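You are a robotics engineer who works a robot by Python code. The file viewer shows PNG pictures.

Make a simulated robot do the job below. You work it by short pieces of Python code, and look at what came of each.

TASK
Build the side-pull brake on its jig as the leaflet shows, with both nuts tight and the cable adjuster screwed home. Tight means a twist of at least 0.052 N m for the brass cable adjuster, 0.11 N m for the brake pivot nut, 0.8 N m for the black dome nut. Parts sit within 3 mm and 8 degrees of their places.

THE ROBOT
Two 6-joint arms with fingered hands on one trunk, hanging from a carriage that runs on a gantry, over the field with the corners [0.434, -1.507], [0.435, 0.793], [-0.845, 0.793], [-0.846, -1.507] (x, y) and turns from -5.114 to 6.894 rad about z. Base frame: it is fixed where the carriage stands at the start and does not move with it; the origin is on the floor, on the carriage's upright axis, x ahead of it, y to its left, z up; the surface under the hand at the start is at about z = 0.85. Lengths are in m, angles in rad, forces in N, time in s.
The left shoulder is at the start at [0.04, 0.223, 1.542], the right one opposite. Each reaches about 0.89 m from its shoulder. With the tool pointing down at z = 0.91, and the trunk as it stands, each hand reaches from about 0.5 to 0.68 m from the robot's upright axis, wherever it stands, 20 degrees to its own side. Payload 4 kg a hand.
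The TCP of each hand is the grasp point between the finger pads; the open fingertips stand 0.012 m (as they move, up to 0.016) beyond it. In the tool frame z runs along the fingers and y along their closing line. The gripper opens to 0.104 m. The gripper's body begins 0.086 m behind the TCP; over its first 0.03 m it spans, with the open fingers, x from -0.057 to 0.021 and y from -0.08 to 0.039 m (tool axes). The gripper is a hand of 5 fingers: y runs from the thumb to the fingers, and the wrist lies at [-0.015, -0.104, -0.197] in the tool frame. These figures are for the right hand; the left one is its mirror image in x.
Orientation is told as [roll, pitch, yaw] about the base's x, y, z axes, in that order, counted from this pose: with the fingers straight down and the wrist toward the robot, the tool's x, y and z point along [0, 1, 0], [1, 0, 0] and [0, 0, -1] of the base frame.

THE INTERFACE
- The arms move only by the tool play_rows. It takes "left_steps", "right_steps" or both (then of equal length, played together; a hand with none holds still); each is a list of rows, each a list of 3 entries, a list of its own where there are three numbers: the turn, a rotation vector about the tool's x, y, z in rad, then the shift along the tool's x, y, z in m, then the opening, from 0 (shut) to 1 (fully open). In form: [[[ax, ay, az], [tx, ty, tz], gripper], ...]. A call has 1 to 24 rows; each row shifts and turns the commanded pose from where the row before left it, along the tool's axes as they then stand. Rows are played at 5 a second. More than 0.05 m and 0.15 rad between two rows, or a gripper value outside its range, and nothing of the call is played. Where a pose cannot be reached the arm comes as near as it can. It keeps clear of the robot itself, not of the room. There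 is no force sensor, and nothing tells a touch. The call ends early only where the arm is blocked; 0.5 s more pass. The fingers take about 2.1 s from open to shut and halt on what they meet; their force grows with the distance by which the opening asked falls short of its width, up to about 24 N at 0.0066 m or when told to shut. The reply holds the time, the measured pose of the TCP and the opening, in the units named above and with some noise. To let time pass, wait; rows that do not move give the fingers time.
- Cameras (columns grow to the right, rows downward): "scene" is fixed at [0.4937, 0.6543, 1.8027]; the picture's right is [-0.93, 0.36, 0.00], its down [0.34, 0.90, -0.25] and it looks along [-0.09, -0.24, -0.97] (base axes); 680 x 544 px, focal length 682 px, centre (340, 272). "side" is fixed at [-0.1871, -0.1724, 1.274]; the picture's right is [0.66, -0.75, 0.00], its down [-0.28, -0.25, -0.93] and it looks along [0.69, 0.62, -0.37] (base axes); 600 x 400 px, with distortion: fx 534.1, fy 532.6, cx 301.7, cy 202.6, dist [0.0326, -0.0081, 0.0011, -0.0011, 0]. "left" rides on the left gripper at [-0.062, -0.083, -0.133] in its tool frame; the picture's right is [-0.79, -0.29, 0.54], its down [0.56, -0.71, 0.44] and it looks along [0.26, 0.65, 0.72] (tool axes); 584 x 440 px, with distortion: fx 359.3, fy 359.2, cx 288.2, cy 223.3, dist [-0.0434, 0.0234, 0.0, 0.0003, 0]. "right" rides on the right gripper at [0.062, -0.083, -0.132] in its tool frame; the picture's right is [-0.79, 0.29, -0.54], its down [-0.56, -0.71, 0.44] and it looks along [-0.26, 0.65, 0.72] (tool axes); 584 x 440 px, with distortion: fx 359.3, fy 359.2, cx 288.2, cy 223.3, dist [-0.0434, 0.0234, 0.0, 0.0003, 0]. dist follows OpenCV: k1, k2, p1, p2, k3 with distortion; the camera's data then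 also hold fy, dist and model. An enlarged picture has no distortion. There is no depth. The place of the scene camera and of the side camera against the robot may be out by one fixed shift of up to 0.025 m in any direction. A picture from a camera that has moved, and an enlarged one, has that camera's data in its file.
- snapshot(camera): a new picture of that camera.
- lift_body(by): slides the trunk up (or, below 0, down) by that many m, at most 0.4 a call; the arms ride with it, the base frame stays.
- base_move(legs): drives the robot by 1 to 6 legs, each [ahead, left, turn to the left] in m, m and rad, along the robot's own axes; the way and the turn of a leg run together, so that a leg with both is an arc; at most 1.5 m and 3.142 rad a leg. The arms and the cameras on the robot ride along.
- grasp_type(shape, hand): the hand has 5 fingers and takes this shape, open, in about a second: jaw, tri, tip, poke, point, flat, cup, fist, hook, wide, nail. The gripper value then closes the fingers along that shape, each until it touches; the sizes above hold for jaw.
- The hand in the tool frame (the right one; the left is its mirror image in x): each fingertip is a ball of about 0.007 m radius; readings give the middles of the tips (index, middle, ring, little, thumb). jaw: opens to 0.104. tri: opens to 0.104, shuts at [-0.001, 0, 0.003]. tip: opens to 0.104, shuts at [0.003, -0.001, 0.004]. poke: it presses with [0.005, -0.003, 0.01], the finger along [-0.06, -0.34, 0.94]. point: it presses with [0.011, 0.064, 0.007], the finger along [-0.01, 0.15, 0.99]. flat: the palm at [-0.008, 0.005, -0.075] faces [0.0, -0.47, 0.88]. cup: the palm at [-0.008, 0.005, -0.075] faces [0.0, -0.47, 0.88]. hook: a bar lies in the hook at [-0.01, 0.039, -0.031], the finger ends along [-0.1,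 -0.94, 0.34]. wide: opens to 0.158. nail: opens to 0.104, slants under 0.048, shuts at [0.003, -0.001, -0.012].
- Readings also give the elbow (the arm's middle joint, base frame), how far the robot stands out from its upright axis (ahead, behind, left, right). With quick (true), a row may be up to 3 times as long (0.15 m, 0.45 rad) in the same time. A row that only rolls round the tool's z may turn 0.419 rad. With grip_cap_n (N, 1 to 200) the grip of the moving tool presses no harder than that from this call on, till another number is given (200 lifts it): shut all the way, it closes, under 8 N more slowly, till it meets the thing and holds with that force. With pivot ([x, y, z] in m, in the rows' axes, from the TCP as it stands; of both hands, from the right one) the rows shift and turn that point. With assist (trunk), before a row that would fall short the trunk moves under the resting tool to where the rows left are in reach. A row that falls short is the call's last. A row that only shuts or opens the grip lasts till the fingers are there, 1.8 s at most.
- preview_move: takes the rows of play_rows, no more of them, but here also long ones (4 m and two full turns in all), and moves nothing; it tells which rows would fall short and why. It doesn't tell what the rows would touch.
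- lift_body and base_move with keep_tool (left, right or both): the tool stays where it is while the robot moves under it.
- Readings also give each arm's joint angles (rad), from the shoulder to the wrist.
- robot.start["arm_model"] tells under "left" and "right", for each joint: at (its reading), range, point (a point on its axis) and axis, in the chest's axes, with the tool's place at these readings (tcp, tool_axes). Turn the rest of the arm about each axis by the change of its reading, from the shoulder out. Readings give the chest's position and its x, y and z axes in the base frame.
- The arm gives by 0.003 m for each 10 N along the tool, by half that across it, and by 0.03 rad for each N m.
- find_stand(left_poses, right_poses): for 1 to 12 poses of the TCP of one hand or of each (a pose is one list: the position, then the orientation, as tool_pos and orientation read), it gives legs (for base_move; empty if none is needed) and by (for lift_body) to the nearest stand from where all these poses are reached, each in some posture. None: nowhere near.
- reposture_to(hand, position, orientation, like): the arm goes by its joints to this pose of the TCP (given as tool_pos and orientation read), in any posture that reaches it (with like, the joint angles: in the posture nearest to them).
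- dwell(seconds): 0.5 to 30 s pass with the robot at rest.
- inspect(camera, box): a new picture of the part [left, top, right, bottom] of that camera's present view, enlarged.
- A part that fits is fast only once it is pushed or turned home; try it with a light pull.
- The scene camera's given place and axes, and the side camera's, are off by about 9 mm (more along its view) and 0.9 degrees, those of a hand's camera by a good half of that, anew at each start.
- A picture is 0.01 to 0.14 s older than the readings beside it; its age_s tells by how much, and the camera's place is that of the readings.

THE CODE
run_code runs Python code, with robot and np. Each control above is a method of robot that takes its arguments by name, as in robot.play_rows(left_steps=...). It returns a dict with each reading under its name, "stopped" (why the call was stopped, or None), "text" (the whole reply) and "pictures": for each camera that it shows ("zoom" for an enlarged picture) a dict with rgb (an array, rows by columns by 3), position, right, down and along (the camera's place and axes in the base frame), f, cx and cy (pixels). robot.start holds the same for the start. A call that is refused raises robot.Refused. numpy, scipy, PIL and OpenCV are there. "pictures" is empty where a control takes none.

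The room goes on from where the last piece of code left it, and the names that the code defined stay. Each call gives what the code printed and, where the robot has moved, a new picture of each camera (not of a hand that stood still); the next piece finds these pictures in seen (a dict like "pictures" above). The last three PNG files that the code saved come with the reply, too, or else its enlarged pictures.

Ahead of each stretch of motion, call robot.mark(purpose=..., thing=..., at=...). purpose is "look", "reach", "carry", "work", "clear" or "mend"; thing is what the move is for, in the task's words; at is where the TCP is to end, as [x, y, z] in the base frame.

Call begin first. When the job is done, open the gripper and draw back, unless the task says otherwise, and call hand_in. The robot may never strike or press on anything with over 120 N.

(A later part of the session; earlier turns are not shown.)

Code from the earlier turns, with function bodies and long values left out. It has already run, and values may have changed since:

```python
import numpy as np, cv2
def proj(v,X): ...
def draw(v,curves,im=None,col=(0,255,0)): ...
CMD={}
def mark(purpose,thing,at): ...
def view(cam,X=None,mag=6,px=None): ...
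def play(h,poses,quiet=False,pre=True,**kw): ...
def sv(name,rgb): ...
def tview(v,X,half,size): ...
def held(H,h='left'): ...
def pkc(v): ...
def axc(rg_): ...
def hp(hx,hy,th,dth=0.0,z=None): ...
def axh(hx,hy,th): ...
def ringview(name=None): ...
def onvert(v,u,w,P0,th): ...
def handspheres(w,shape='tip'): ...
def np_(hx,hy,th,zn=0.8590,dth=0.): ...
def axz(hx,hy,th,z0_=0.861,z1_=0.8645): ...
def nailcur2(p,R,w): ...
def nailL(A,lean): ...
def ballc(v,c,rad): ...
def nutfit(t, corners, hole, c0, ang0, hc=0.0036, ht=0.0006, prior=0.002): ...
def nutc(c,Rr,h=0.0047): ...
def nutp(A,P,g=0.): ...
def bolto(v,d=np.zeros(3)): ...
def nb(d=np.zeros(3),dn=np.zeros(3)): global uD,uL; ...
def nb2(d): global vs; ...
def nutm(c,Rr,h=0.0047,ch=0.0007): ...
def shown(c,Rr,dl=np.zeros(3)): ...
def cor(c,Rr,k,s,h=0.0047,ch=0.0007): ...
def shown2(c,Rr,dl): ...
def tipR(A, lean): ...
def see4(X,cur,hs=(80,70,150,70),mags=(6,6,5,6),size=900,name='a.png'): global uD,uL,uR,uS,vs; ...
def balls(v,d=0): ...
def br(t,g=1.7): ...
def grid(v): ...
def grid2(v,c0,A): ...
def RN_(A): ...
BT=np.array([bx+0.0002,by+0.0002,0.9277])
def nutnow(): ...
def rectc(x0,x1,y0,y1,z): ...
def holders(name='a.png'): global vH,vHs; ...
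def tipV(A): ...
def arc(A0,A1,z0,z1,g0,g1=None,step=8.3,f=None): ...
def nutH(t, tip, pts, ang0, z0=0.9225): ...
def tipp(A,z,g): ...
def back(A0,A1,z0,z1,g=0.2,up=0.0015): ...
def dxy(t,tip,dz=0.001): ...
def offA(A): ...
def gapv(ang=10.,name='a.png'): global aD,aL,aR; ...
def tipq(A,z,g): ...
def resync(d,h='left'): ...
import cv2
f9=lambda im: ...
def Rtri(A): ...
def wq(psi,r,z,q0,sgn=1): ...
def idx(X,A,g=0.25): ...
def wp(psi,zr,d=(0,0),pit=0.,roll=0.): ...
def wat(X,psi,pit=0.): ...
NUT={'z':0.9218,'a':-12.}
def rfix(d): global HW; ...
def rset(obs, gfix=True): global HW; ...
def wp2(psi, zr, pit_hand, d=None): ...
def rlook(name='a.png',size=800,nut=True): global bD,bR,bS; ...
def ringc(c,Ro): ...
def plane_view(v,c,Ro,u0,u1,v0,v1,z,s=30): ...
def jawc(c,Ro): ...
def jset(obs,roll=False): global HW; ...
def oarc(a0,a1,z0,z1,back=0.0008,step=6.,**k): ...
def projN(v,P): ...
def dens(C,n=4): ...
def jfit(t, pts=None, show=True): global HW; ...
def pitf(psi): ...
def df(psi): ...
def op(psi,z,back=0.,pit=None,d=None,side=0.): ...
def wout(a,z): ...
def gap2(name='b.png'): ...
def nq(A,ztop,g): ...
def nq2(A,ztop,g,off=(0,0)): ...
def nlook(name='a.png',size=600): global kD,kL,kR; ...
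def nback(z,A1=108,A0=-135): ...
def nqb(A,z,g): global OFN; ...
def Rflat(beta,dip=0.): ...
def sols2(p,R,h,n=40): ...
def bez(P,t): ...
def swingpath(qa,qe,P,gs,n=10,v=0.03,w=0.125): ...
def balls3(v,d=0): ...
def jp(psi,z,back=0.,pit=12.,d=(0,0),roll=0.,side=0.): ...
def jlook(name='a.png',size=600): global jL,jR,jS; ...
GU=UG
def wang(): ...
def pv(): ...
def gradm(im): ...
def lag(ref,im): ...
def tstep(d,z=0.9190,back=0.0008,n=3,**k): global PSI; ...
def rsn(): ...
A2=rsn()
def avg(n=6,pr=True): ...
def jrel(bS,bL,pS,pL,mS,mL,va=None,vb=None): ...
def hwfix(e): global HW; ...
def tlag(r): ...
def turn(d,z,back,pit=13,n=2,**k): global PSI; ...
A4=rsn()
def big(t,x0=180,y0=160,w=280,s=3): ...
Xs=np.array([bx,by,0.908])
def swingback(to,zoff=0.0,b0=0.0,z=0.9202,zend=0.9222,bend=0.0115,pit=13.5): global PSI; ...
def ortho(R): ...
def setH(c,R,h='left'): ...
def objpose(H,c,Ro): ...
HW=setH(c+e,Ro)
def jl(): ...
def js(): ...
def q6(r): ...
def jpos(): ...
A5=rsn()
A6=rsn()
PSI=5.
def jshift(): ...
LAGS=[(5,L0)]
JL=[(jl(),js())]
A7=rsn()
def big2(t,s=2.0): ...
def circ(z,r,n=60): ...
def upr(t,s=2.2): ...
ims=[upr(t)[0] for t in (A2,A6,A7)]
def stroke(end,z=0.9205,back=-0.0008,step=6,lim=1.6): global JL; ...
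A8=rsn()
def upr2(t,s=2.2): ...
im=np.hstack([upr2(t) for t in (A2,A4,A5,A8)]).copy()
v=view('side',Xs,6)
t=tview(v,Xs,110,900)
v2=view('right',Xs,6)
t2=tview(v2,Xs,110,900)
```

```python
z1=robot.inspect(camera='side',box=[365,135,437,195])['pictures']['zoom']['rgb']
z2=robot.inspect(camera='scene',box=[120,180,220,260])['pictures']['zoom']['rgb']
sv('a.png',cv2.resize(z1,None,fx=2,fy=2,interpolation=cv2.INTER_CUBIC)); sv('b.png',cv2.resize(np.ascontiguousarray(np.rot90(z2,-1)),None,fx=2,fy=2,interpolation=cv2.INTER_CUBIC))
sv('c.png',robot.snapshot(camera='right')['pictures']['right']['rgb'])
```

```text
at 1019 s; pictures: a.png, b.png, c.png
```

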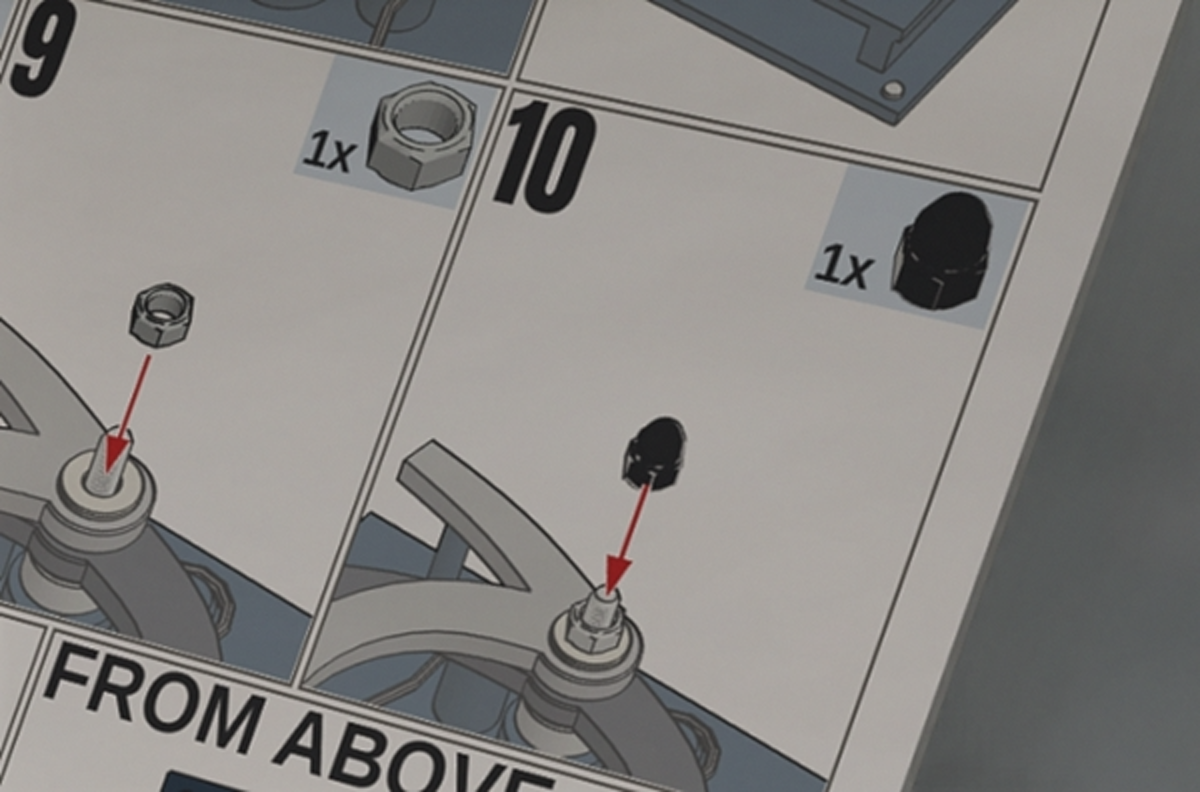

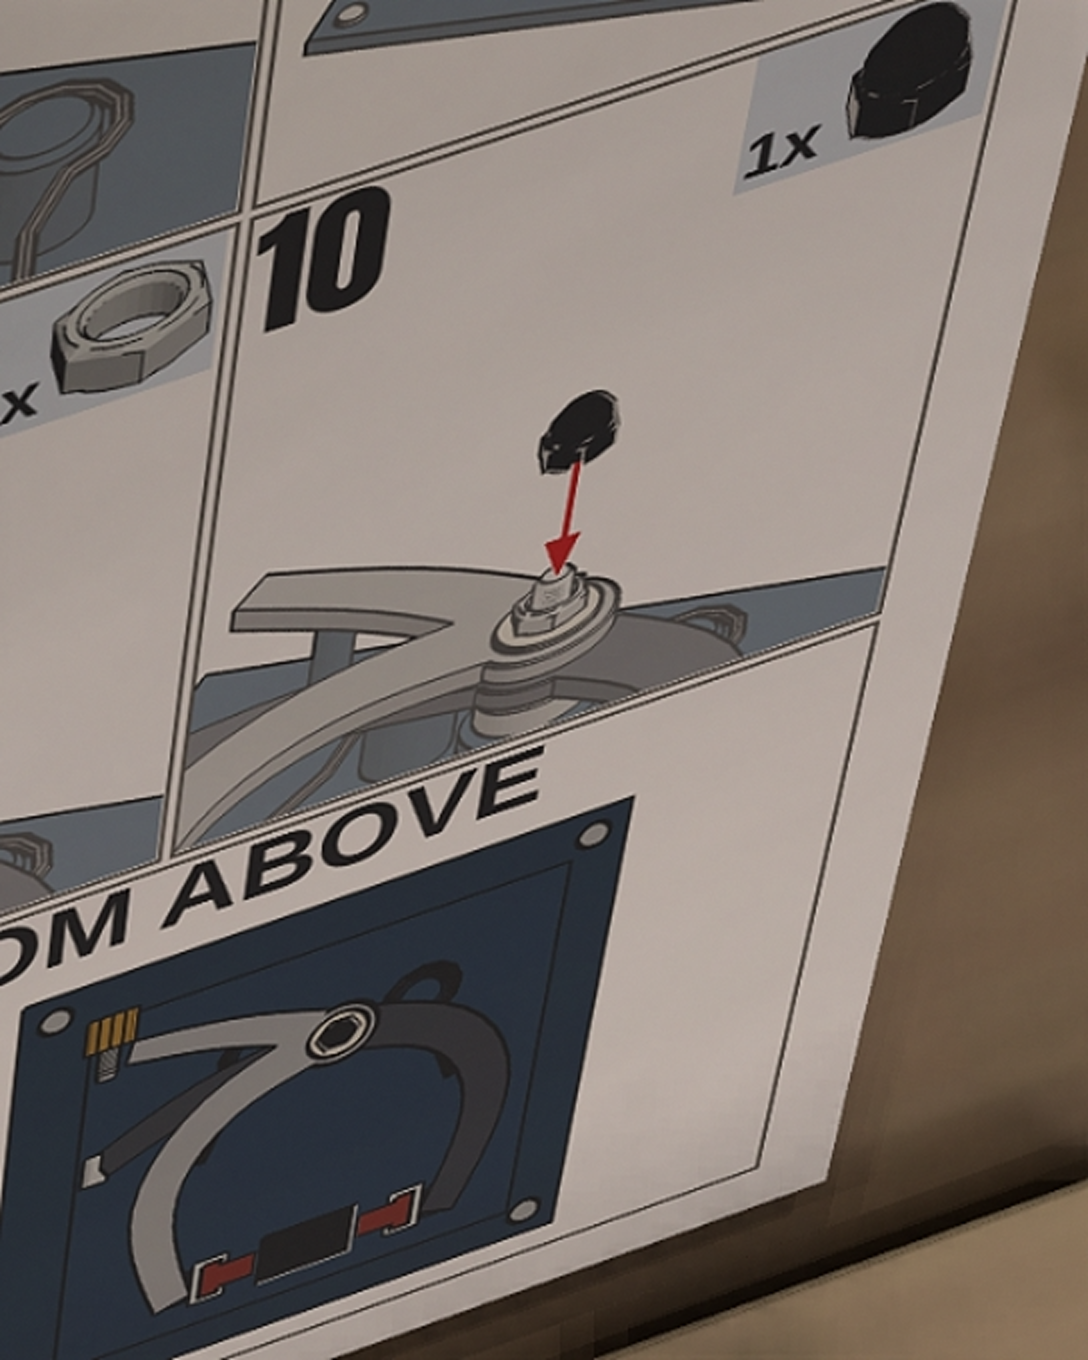

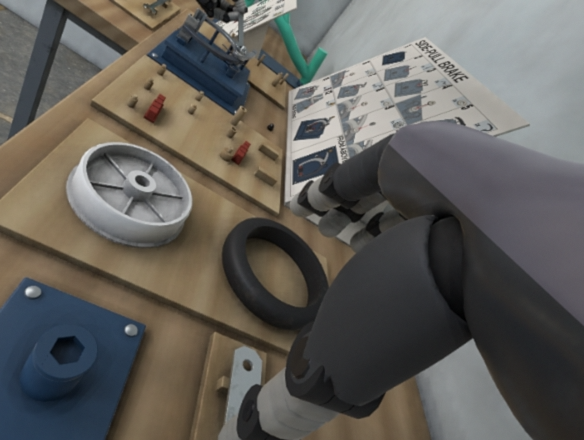

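```python
mark('work','brake pivot nut',jp(51,0.9225,back=0.0115)[0])
swingback(51,zoff=0.0005,b0=-0.0012,z=0.9205,zend=0.9228); NUT['a']=66.; jlook('a.png'); print(jshift())
```

```text
[(2.9, 'bolt', 0), (3.0, 'hub', 0), (3.7, 'lt0', 9)] [(17.5, 'middle', 'hD', 18), (17.5, 'middle', 'hL', 12), (20.3, 'middle', 'lt7', 11)]
left482 t 1025.2 cmd [0.3281 0.367  0.9471] rpy [ -50.    74.1 -111.9] w 0.0 | read-cmd [-2.8  1.7 -1.7] fk-cmd [-0.5 -0.1 -0.9] rot [4. 1. 0.] 
(1.21, -0.27, 0.77)
at 1025 s; pictures: scene, left, side, a.png
```

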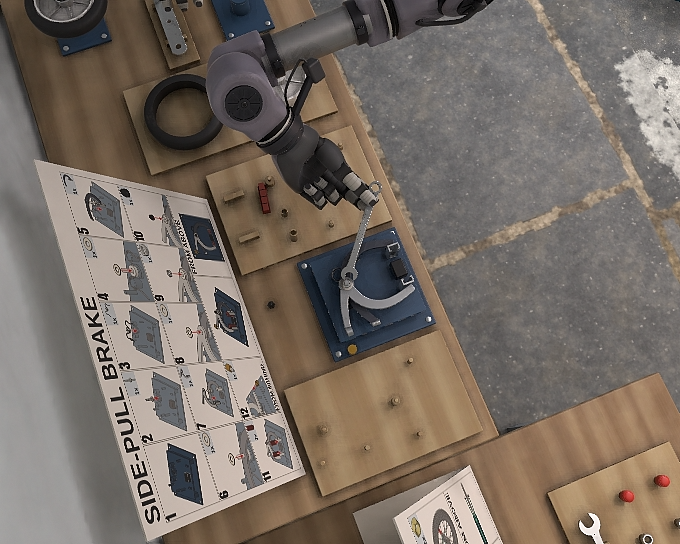

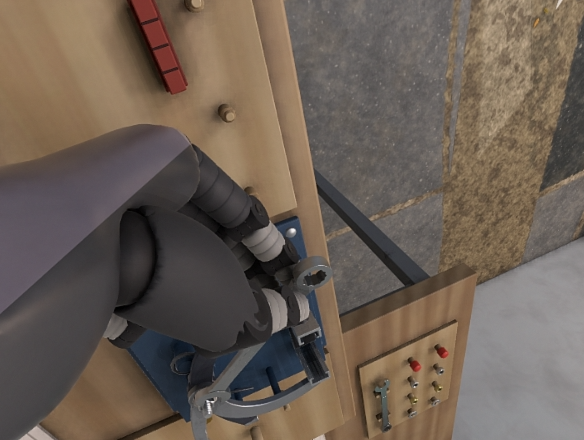

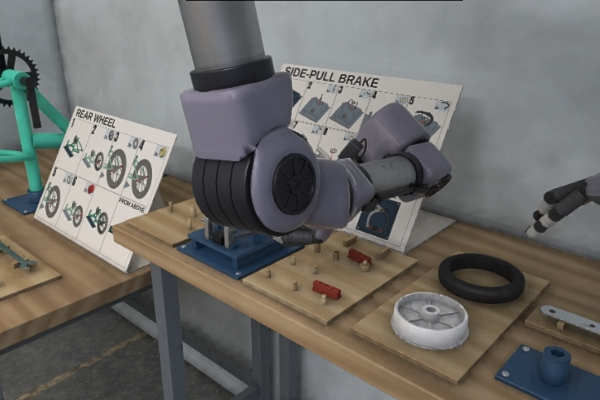

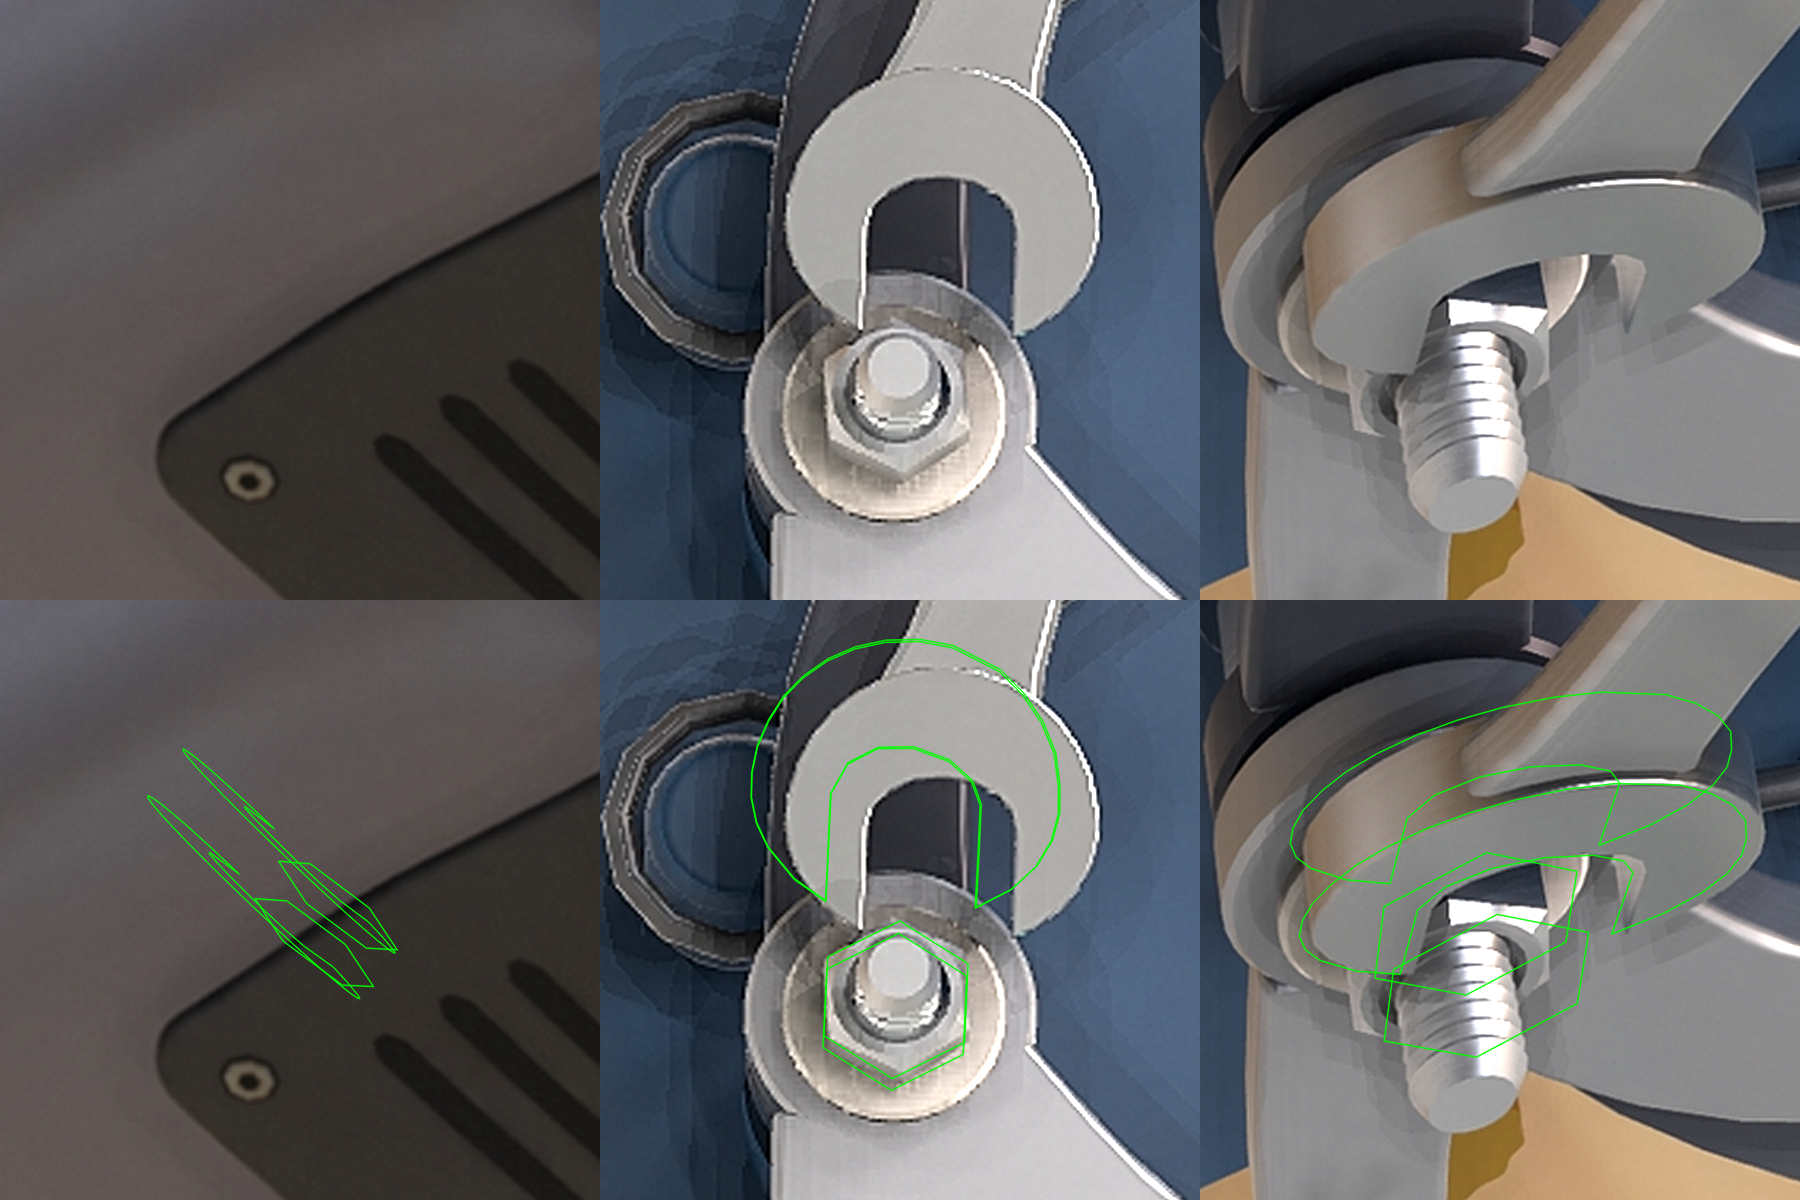

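```python
e=jrel((300,368),(276,504),(414,336),(428,335),(260,330),(213,374))
dh=np.array([-0.0011,0.0015,-0.0006]); resync(dh); hwfix((e-dh))
c,Ro=held(HW); p,R=CMD['left']; G=c+Ro@[GU,0,0]
print('grip point in tool',(R.T@(G-p)*1e3).round(1),'axes',(R.T@Ro).round(2))
sh=[c+np.array([[u,w,0.0014] for u,w in ((-0.04,0.0049),(0.06,0.0049),(0.06,-0.0049),(-0.04,-0.0049),(-0.04,0.0049))])@Ro.T]
ts=[tview(view(cm,G,m),G,h_,600) for cm,m,h_ in (('scene',6,130),('left',3,170),('side',6,130))]
sv('b.png',np.vstack([np.hstack([draw(br(t,1.5),[]) for t in ts]),np.hstack([draw(br(t,1.5),sh) for t in ts])]))
```

```text
B-BT [ 0.6 -0.8 -0.1] ep [-1.7  3.4 -0.9] em [-1.5  3.3 -1. ] in,side,z [ 2.4  2.8 -1. ]
grip point in tool [ 3.3 -0.7  6.8] axes [[ 0.91 -0.41 -0.03]
 [-0.04 -0.02 -1.  ]
 [ 0.4   0.91 -0.04]]
at 1025 s; pictures: b.png
```

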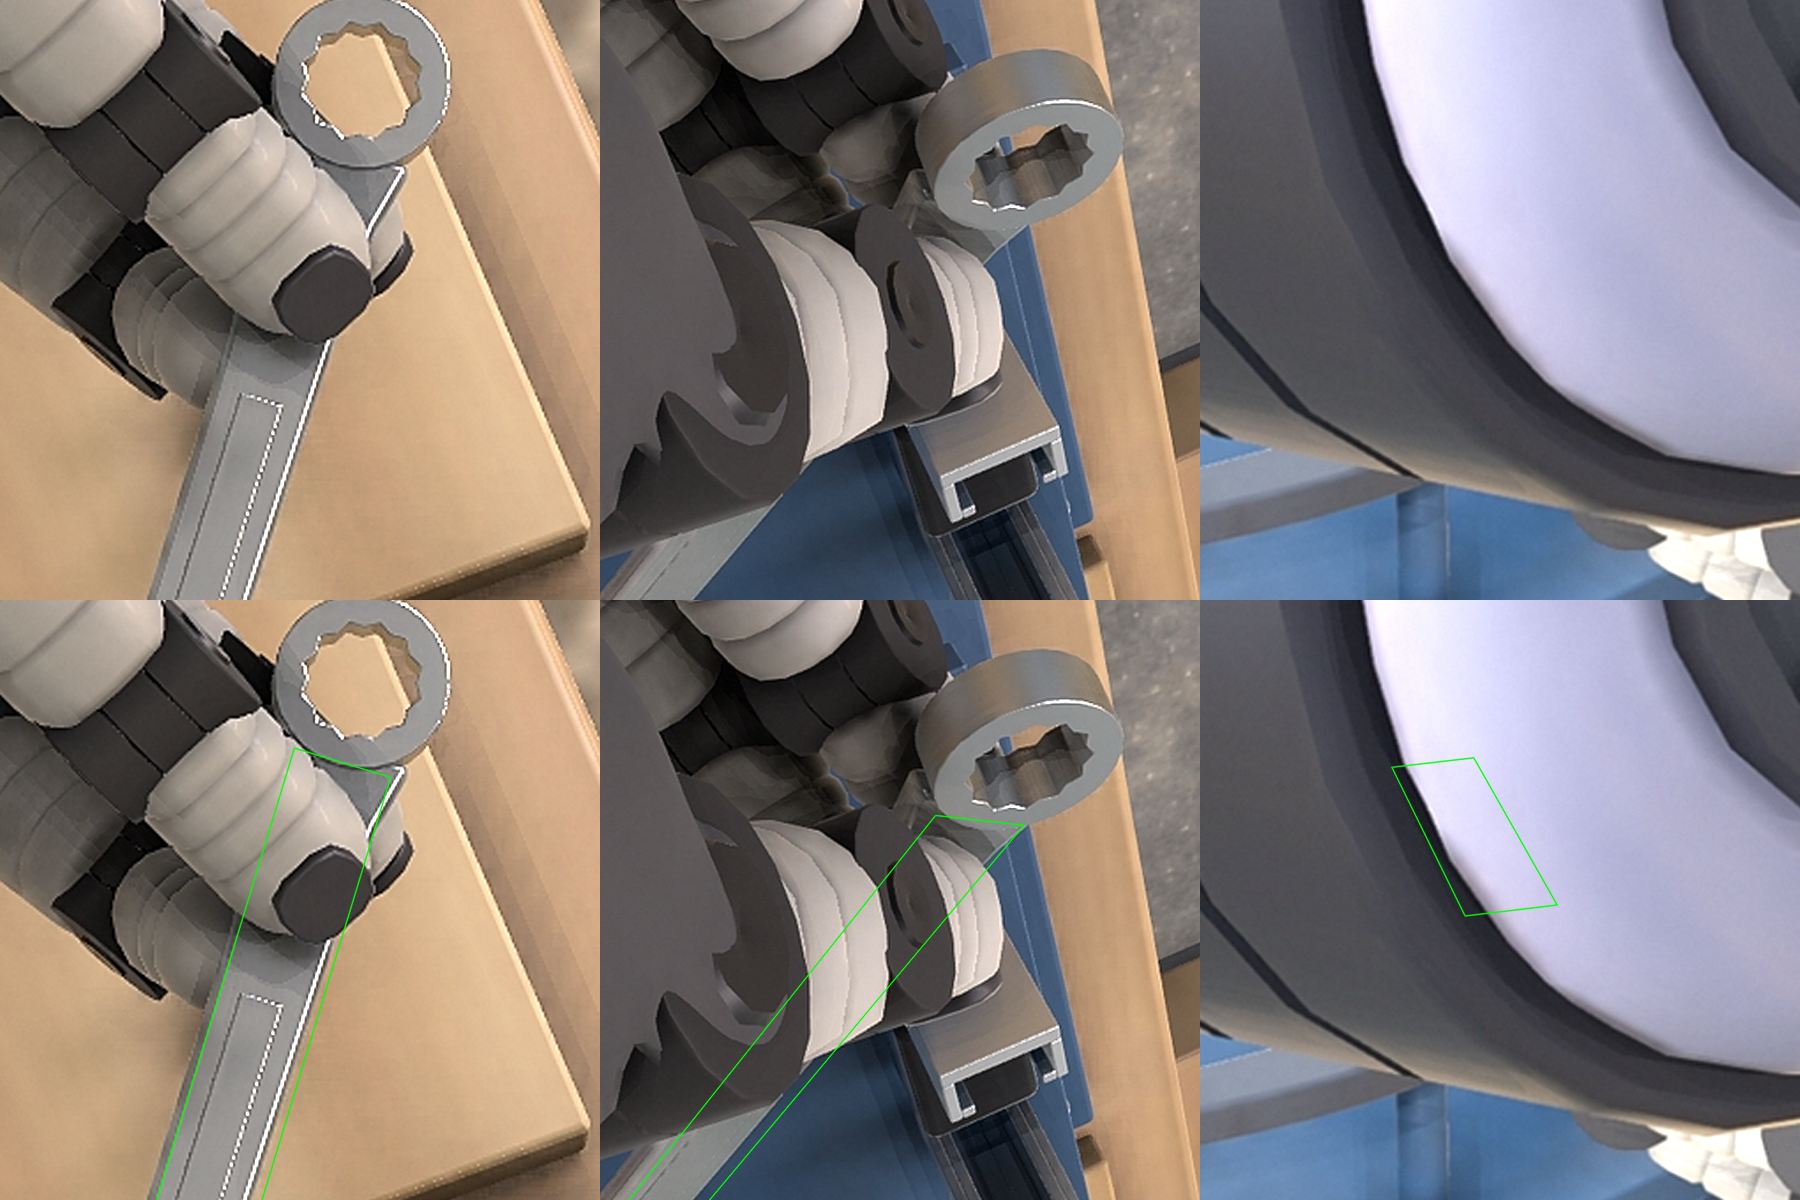

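```python
ps=[jp(a,z,back=b,pit=13.5,side=s) for a,b,z,s in ((51.5,0.010,0.9222,0.0014),(52.5,0.0105,0.9223,0.0),(53,0.009,0.9222,0),(53,0.007,0.9218,0),(53,0.0055,0.9216,0),(53,0.0055,0.9216,0))]
mark('work','brake pivot nut',ps[-1][0])
r=play('left',ps); PSI=53.; NUT['a']=69.; jlook('a.png'); J0=jl()['rgb']
```

```text
left483 t 1026.5 cmd [0.3329 0.3694 0.9462] rpy [ -48.8   74.1 -109.4] w 0.0 | read-cmd [ 0.2 -0.5 -1.2] fk-cmd [ 1.  -1.7 -0.3] rot [ 3. -1.  3.]
at 1027 s; pictures: scene, left, side, a.png
```

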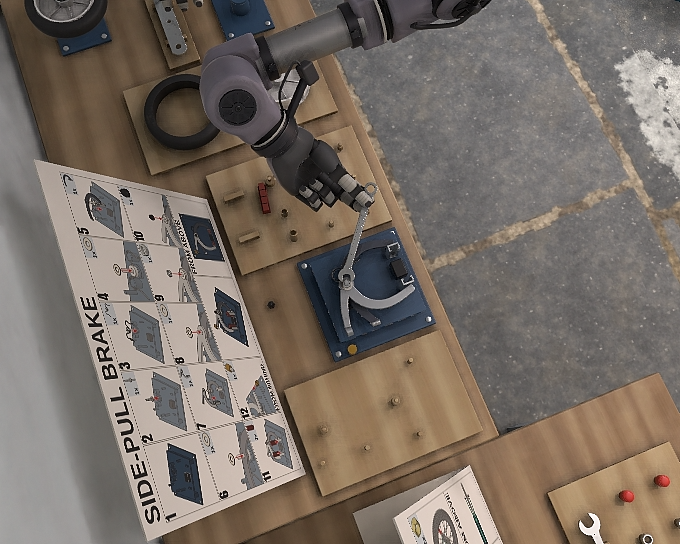

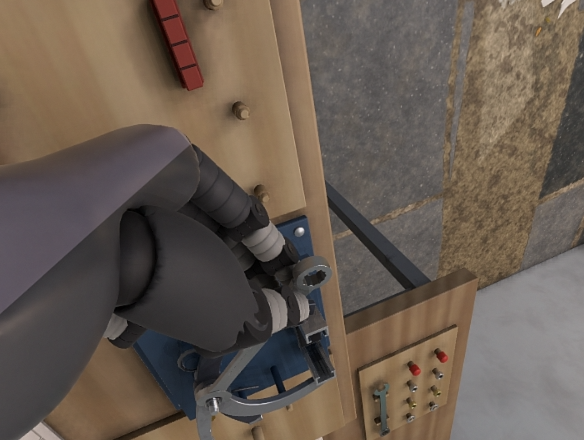

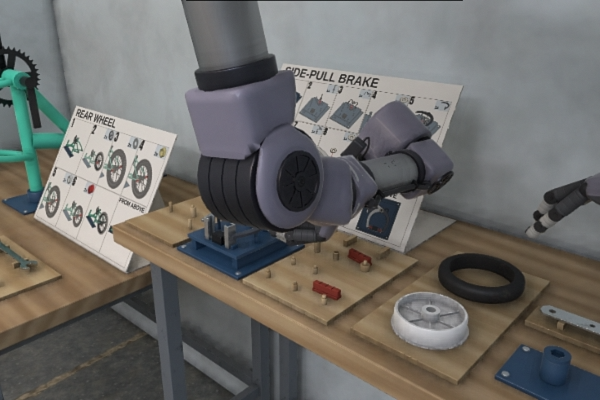

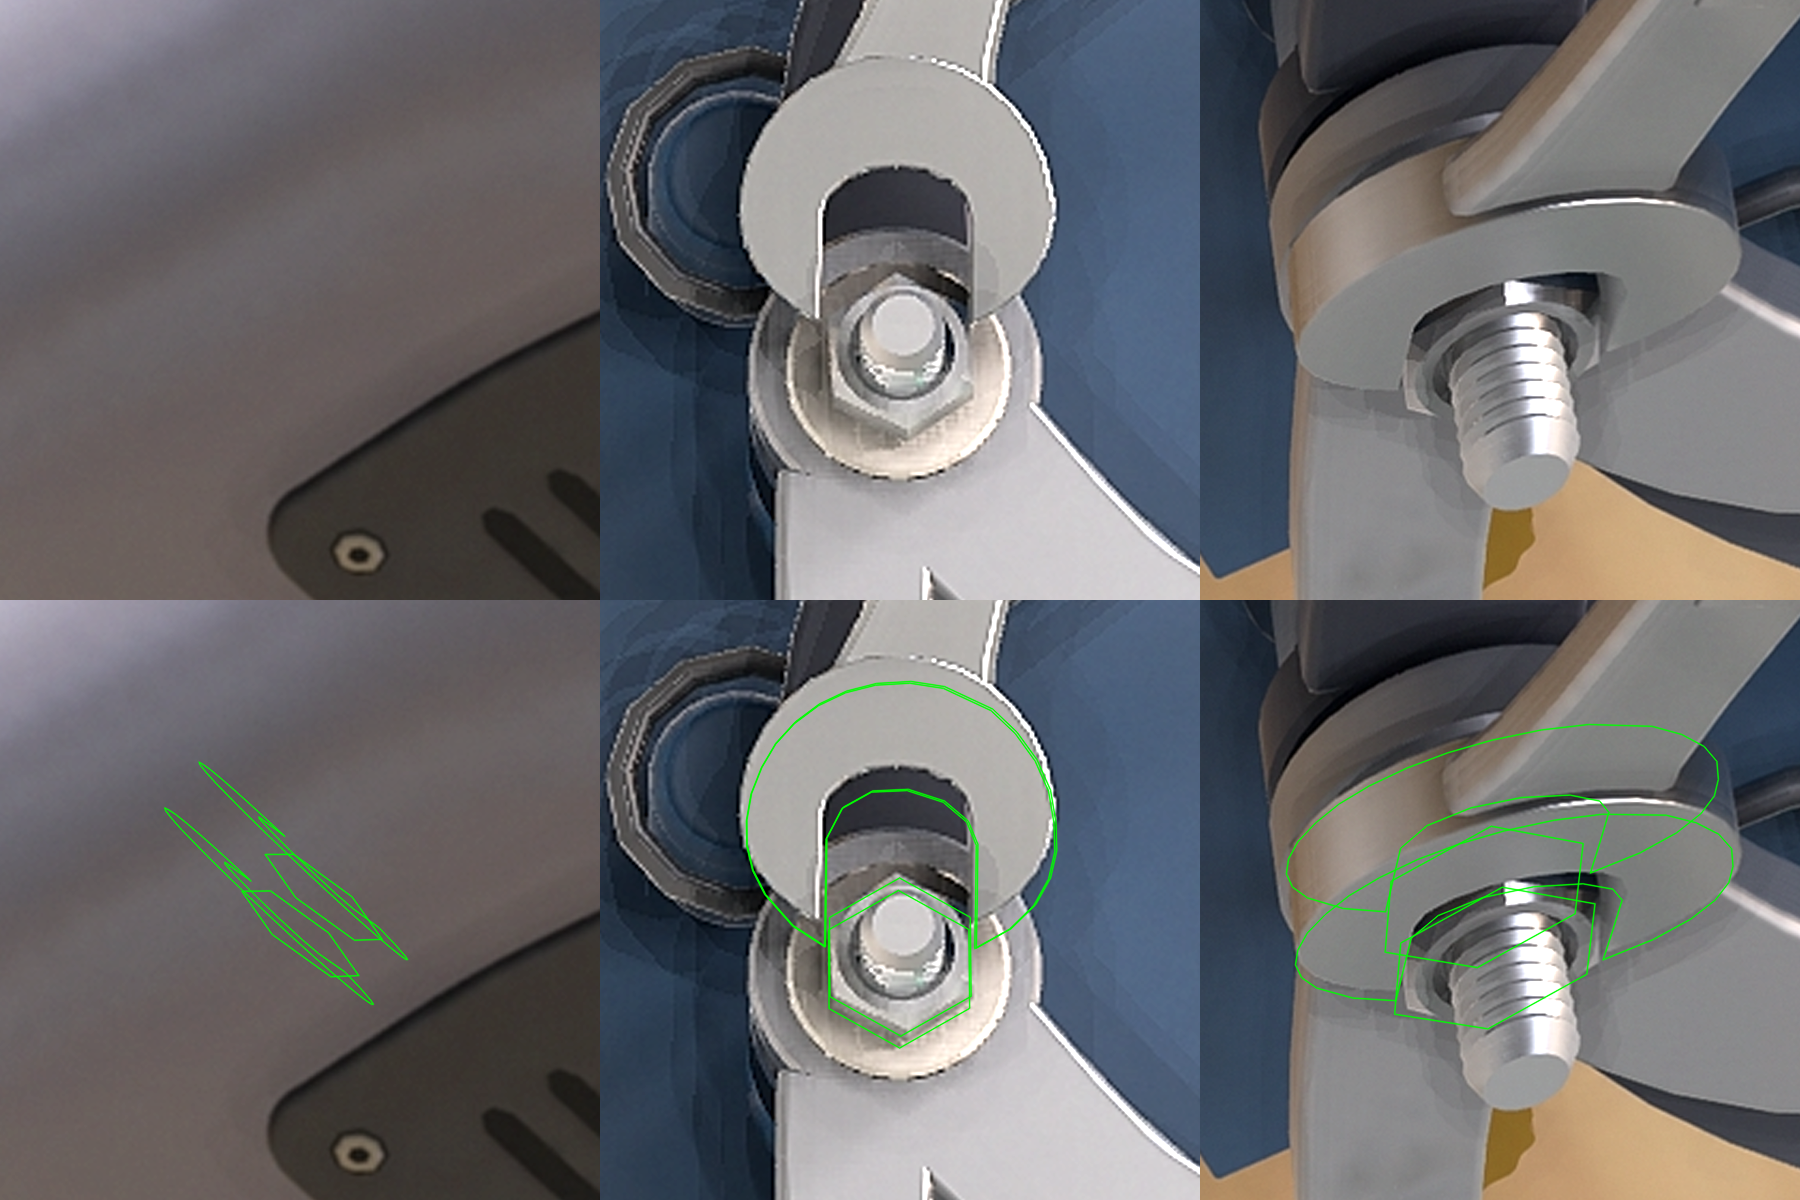

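```python
hwfix(-0.0009*np.array([np.cos(np.radians(68)),np.sin(np.radians(68)),0])-0.0003*np.array([-np.sin(np.radians(68)),np.cos(np.radians(68)),0]))
ps=[jp(53,z,back=b,pit=13.5) for b,z in ((0.0062,0.9216),(0.004,0.9213),(0.002,0.921),(0.0003,0.9207),(0.0003,0.9207))]
mark('work','brake pivot nut',jp(-10,0.9205,pit=13.5)[0])
r=play('left',ps); L0=tlag(r); print(L0); LAGS=[(53,L0)]; J0=jl()['rgb']
if L0[2]>-2.2: stroke(-10,z=0.9207,back=-0.0003,step=7)
else: jlook('a.png')
```

```text
left484 t 1027.8 cmd [0.3354 0.3748 0.9451] rpy [ -48.6   74.1 -108.9] w 0.0 | read-cmd [ 0.   0.2 -0.7] fk-cmd [ 0.9 -1.3 -0.4] rot [-0. -1.  6.] 
[-0.1 -0.1  1.3 -1.2]
psi 46.0 lag fk,read | in, z [ 0.7  0.4  1.  -1.2]
    (0.43, -0.16, 0.82)
psi 39.0 lag fk,read | in, z [ 0.7  0.1  1.4 -1.1]
    (0.7, 0.04, 0.78)
psi 32.0 lag fk,read | in, z [ 2.7  3.   1.1 -1.1]
    (2.3, -0.16, 0.71)
at 1030 s; pictures: scene, left, side, a.png, b.png
```

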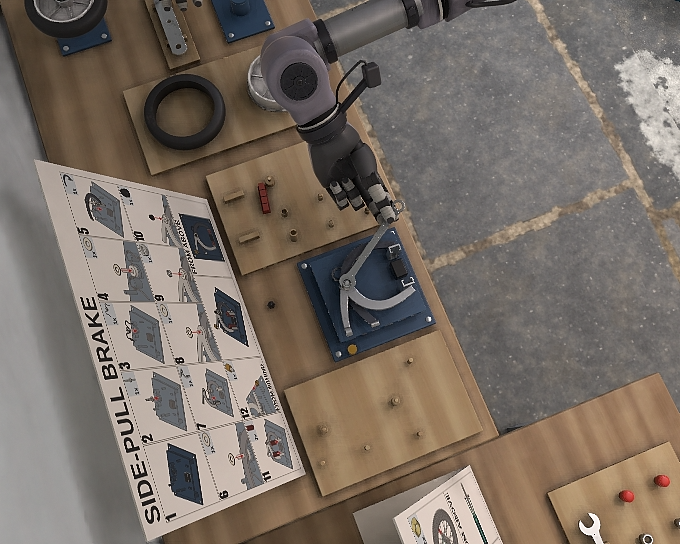

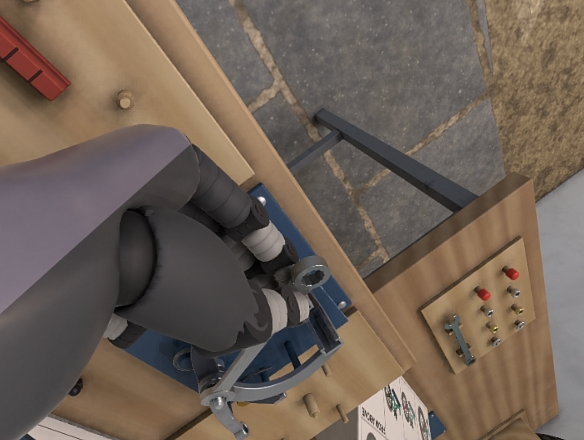

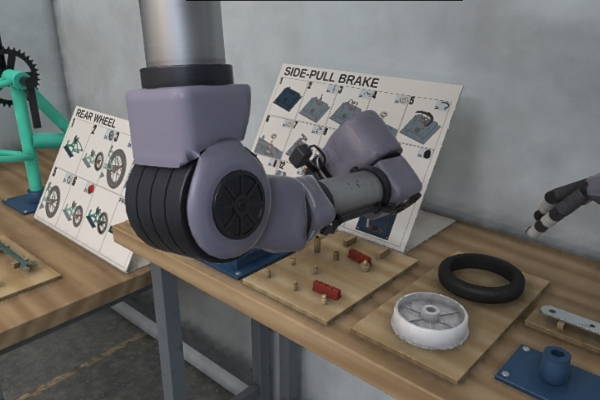

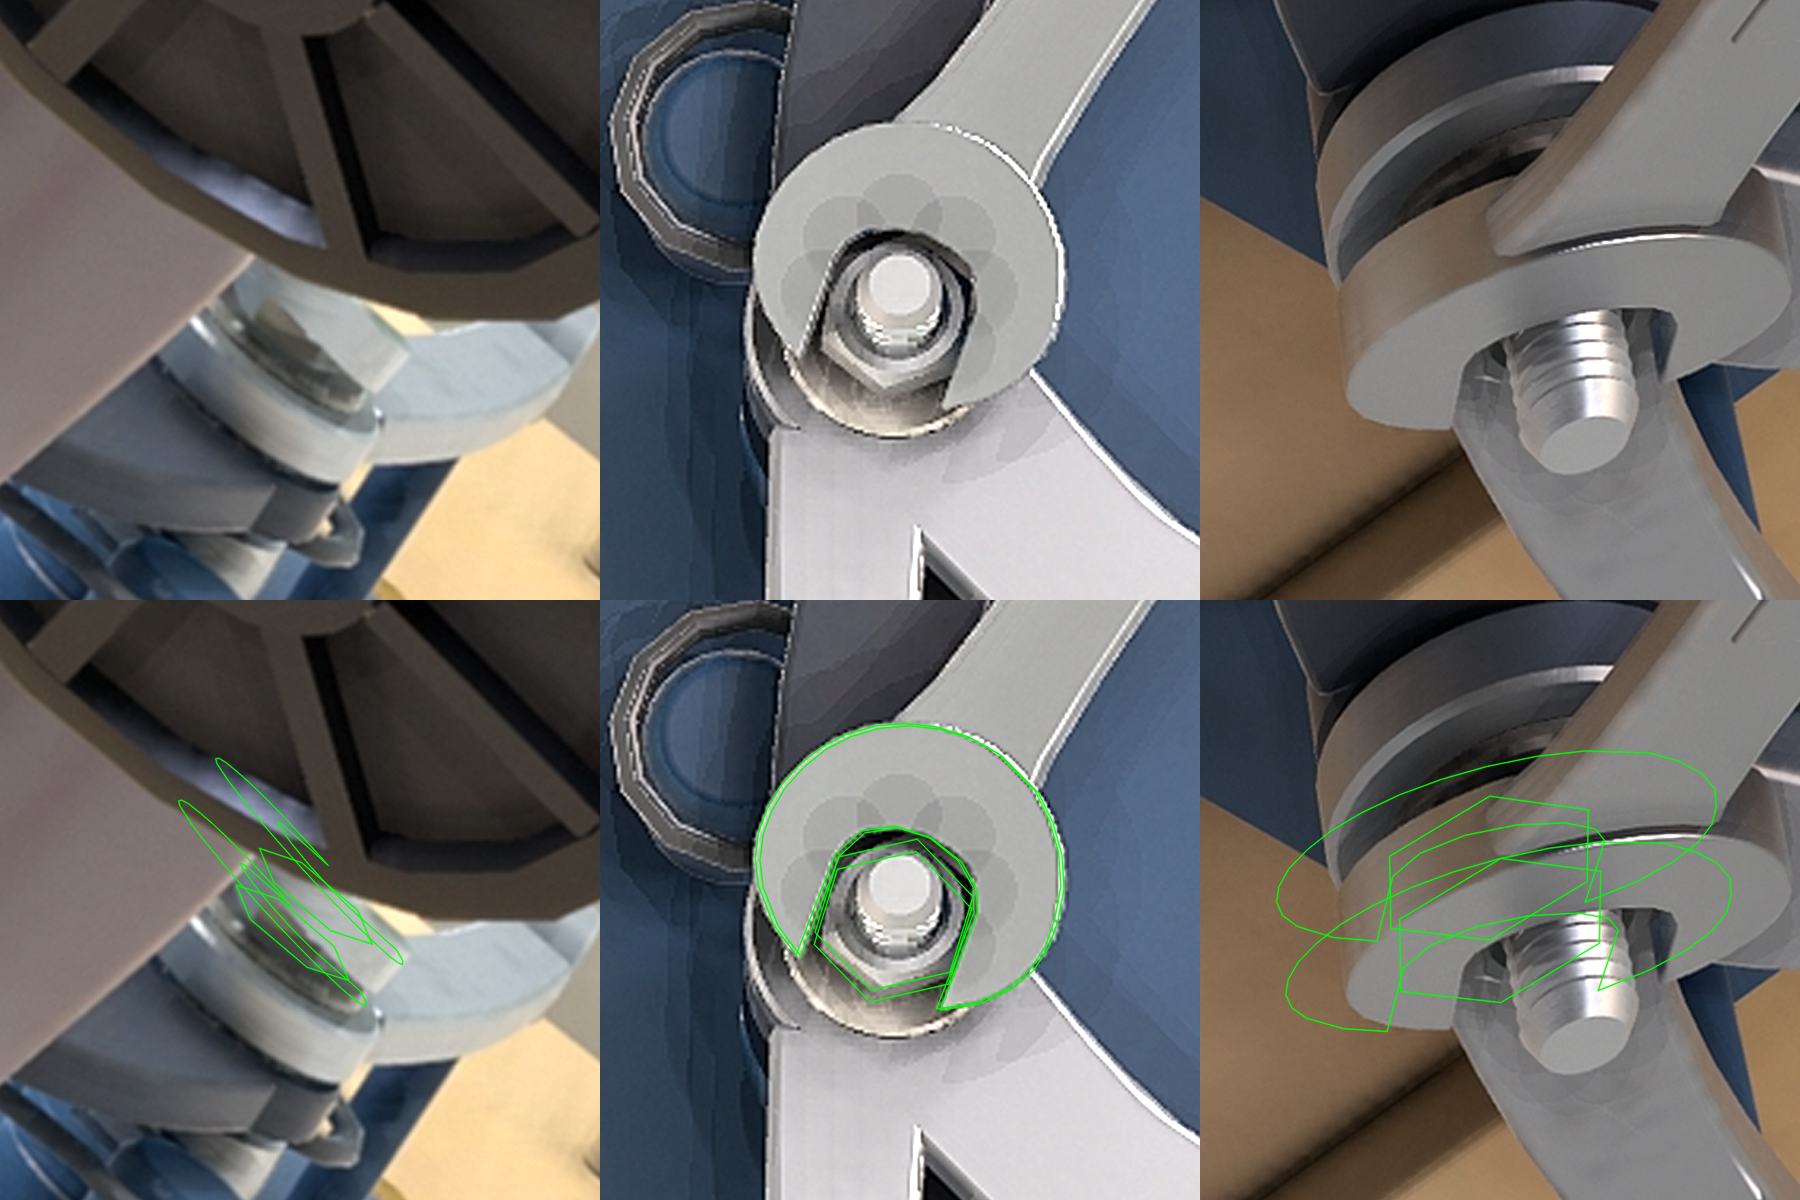

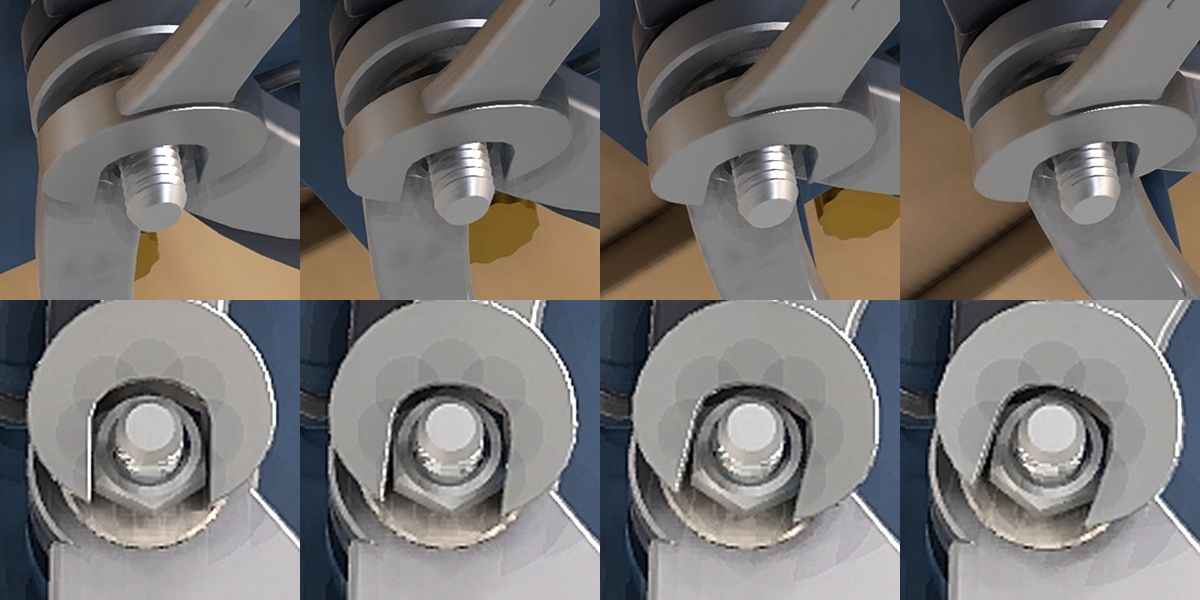

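```python
B0=(jl(),js())
mark('clear','brake pivot nut',jp(36,0.9225,back=0.014,pit=13.5)[0])
turn(-4,0.9207,-0.0003,pit=13.5); print(jshift()); B1=(jl(),js())
ps=[jp(PSI,z,back=b,pit=13.5) for b,z in ((0.003,0.921),(0.007,0.9216),(0.011,0.9222),(0.015,0.9228),(0.015,0.9228))]
play('left',ps); print(jshift()); B2=(jl(),js())
sv('b.png',np.vstack([np.hstack([draw(br(B[k],1.3),[]) for B in (B0,B1,B2)]) for k in (0,1)]))
NUT['a']=56.; jlook('a.png')
```

```text
psi 36.0 lag fk,read | in, z [ 0.3  0.5  0.7 -0.7]
(0.66, 0.0, 0.8)
left489 t 1032.9 cmd [0.3031 0.3847 0.9472] rpy [ -48.    74.1 -125.2] w 0.0 | read-cmd [ 1.1 -0.3 -1.8] fk-cmd [ 0.2 -2.7 -0.8] rot [-2. -4.  5.] 
(0.66, -0.39, 0.73)
at 1033 s; pictures: scene, left, side, b.png, a.png
```

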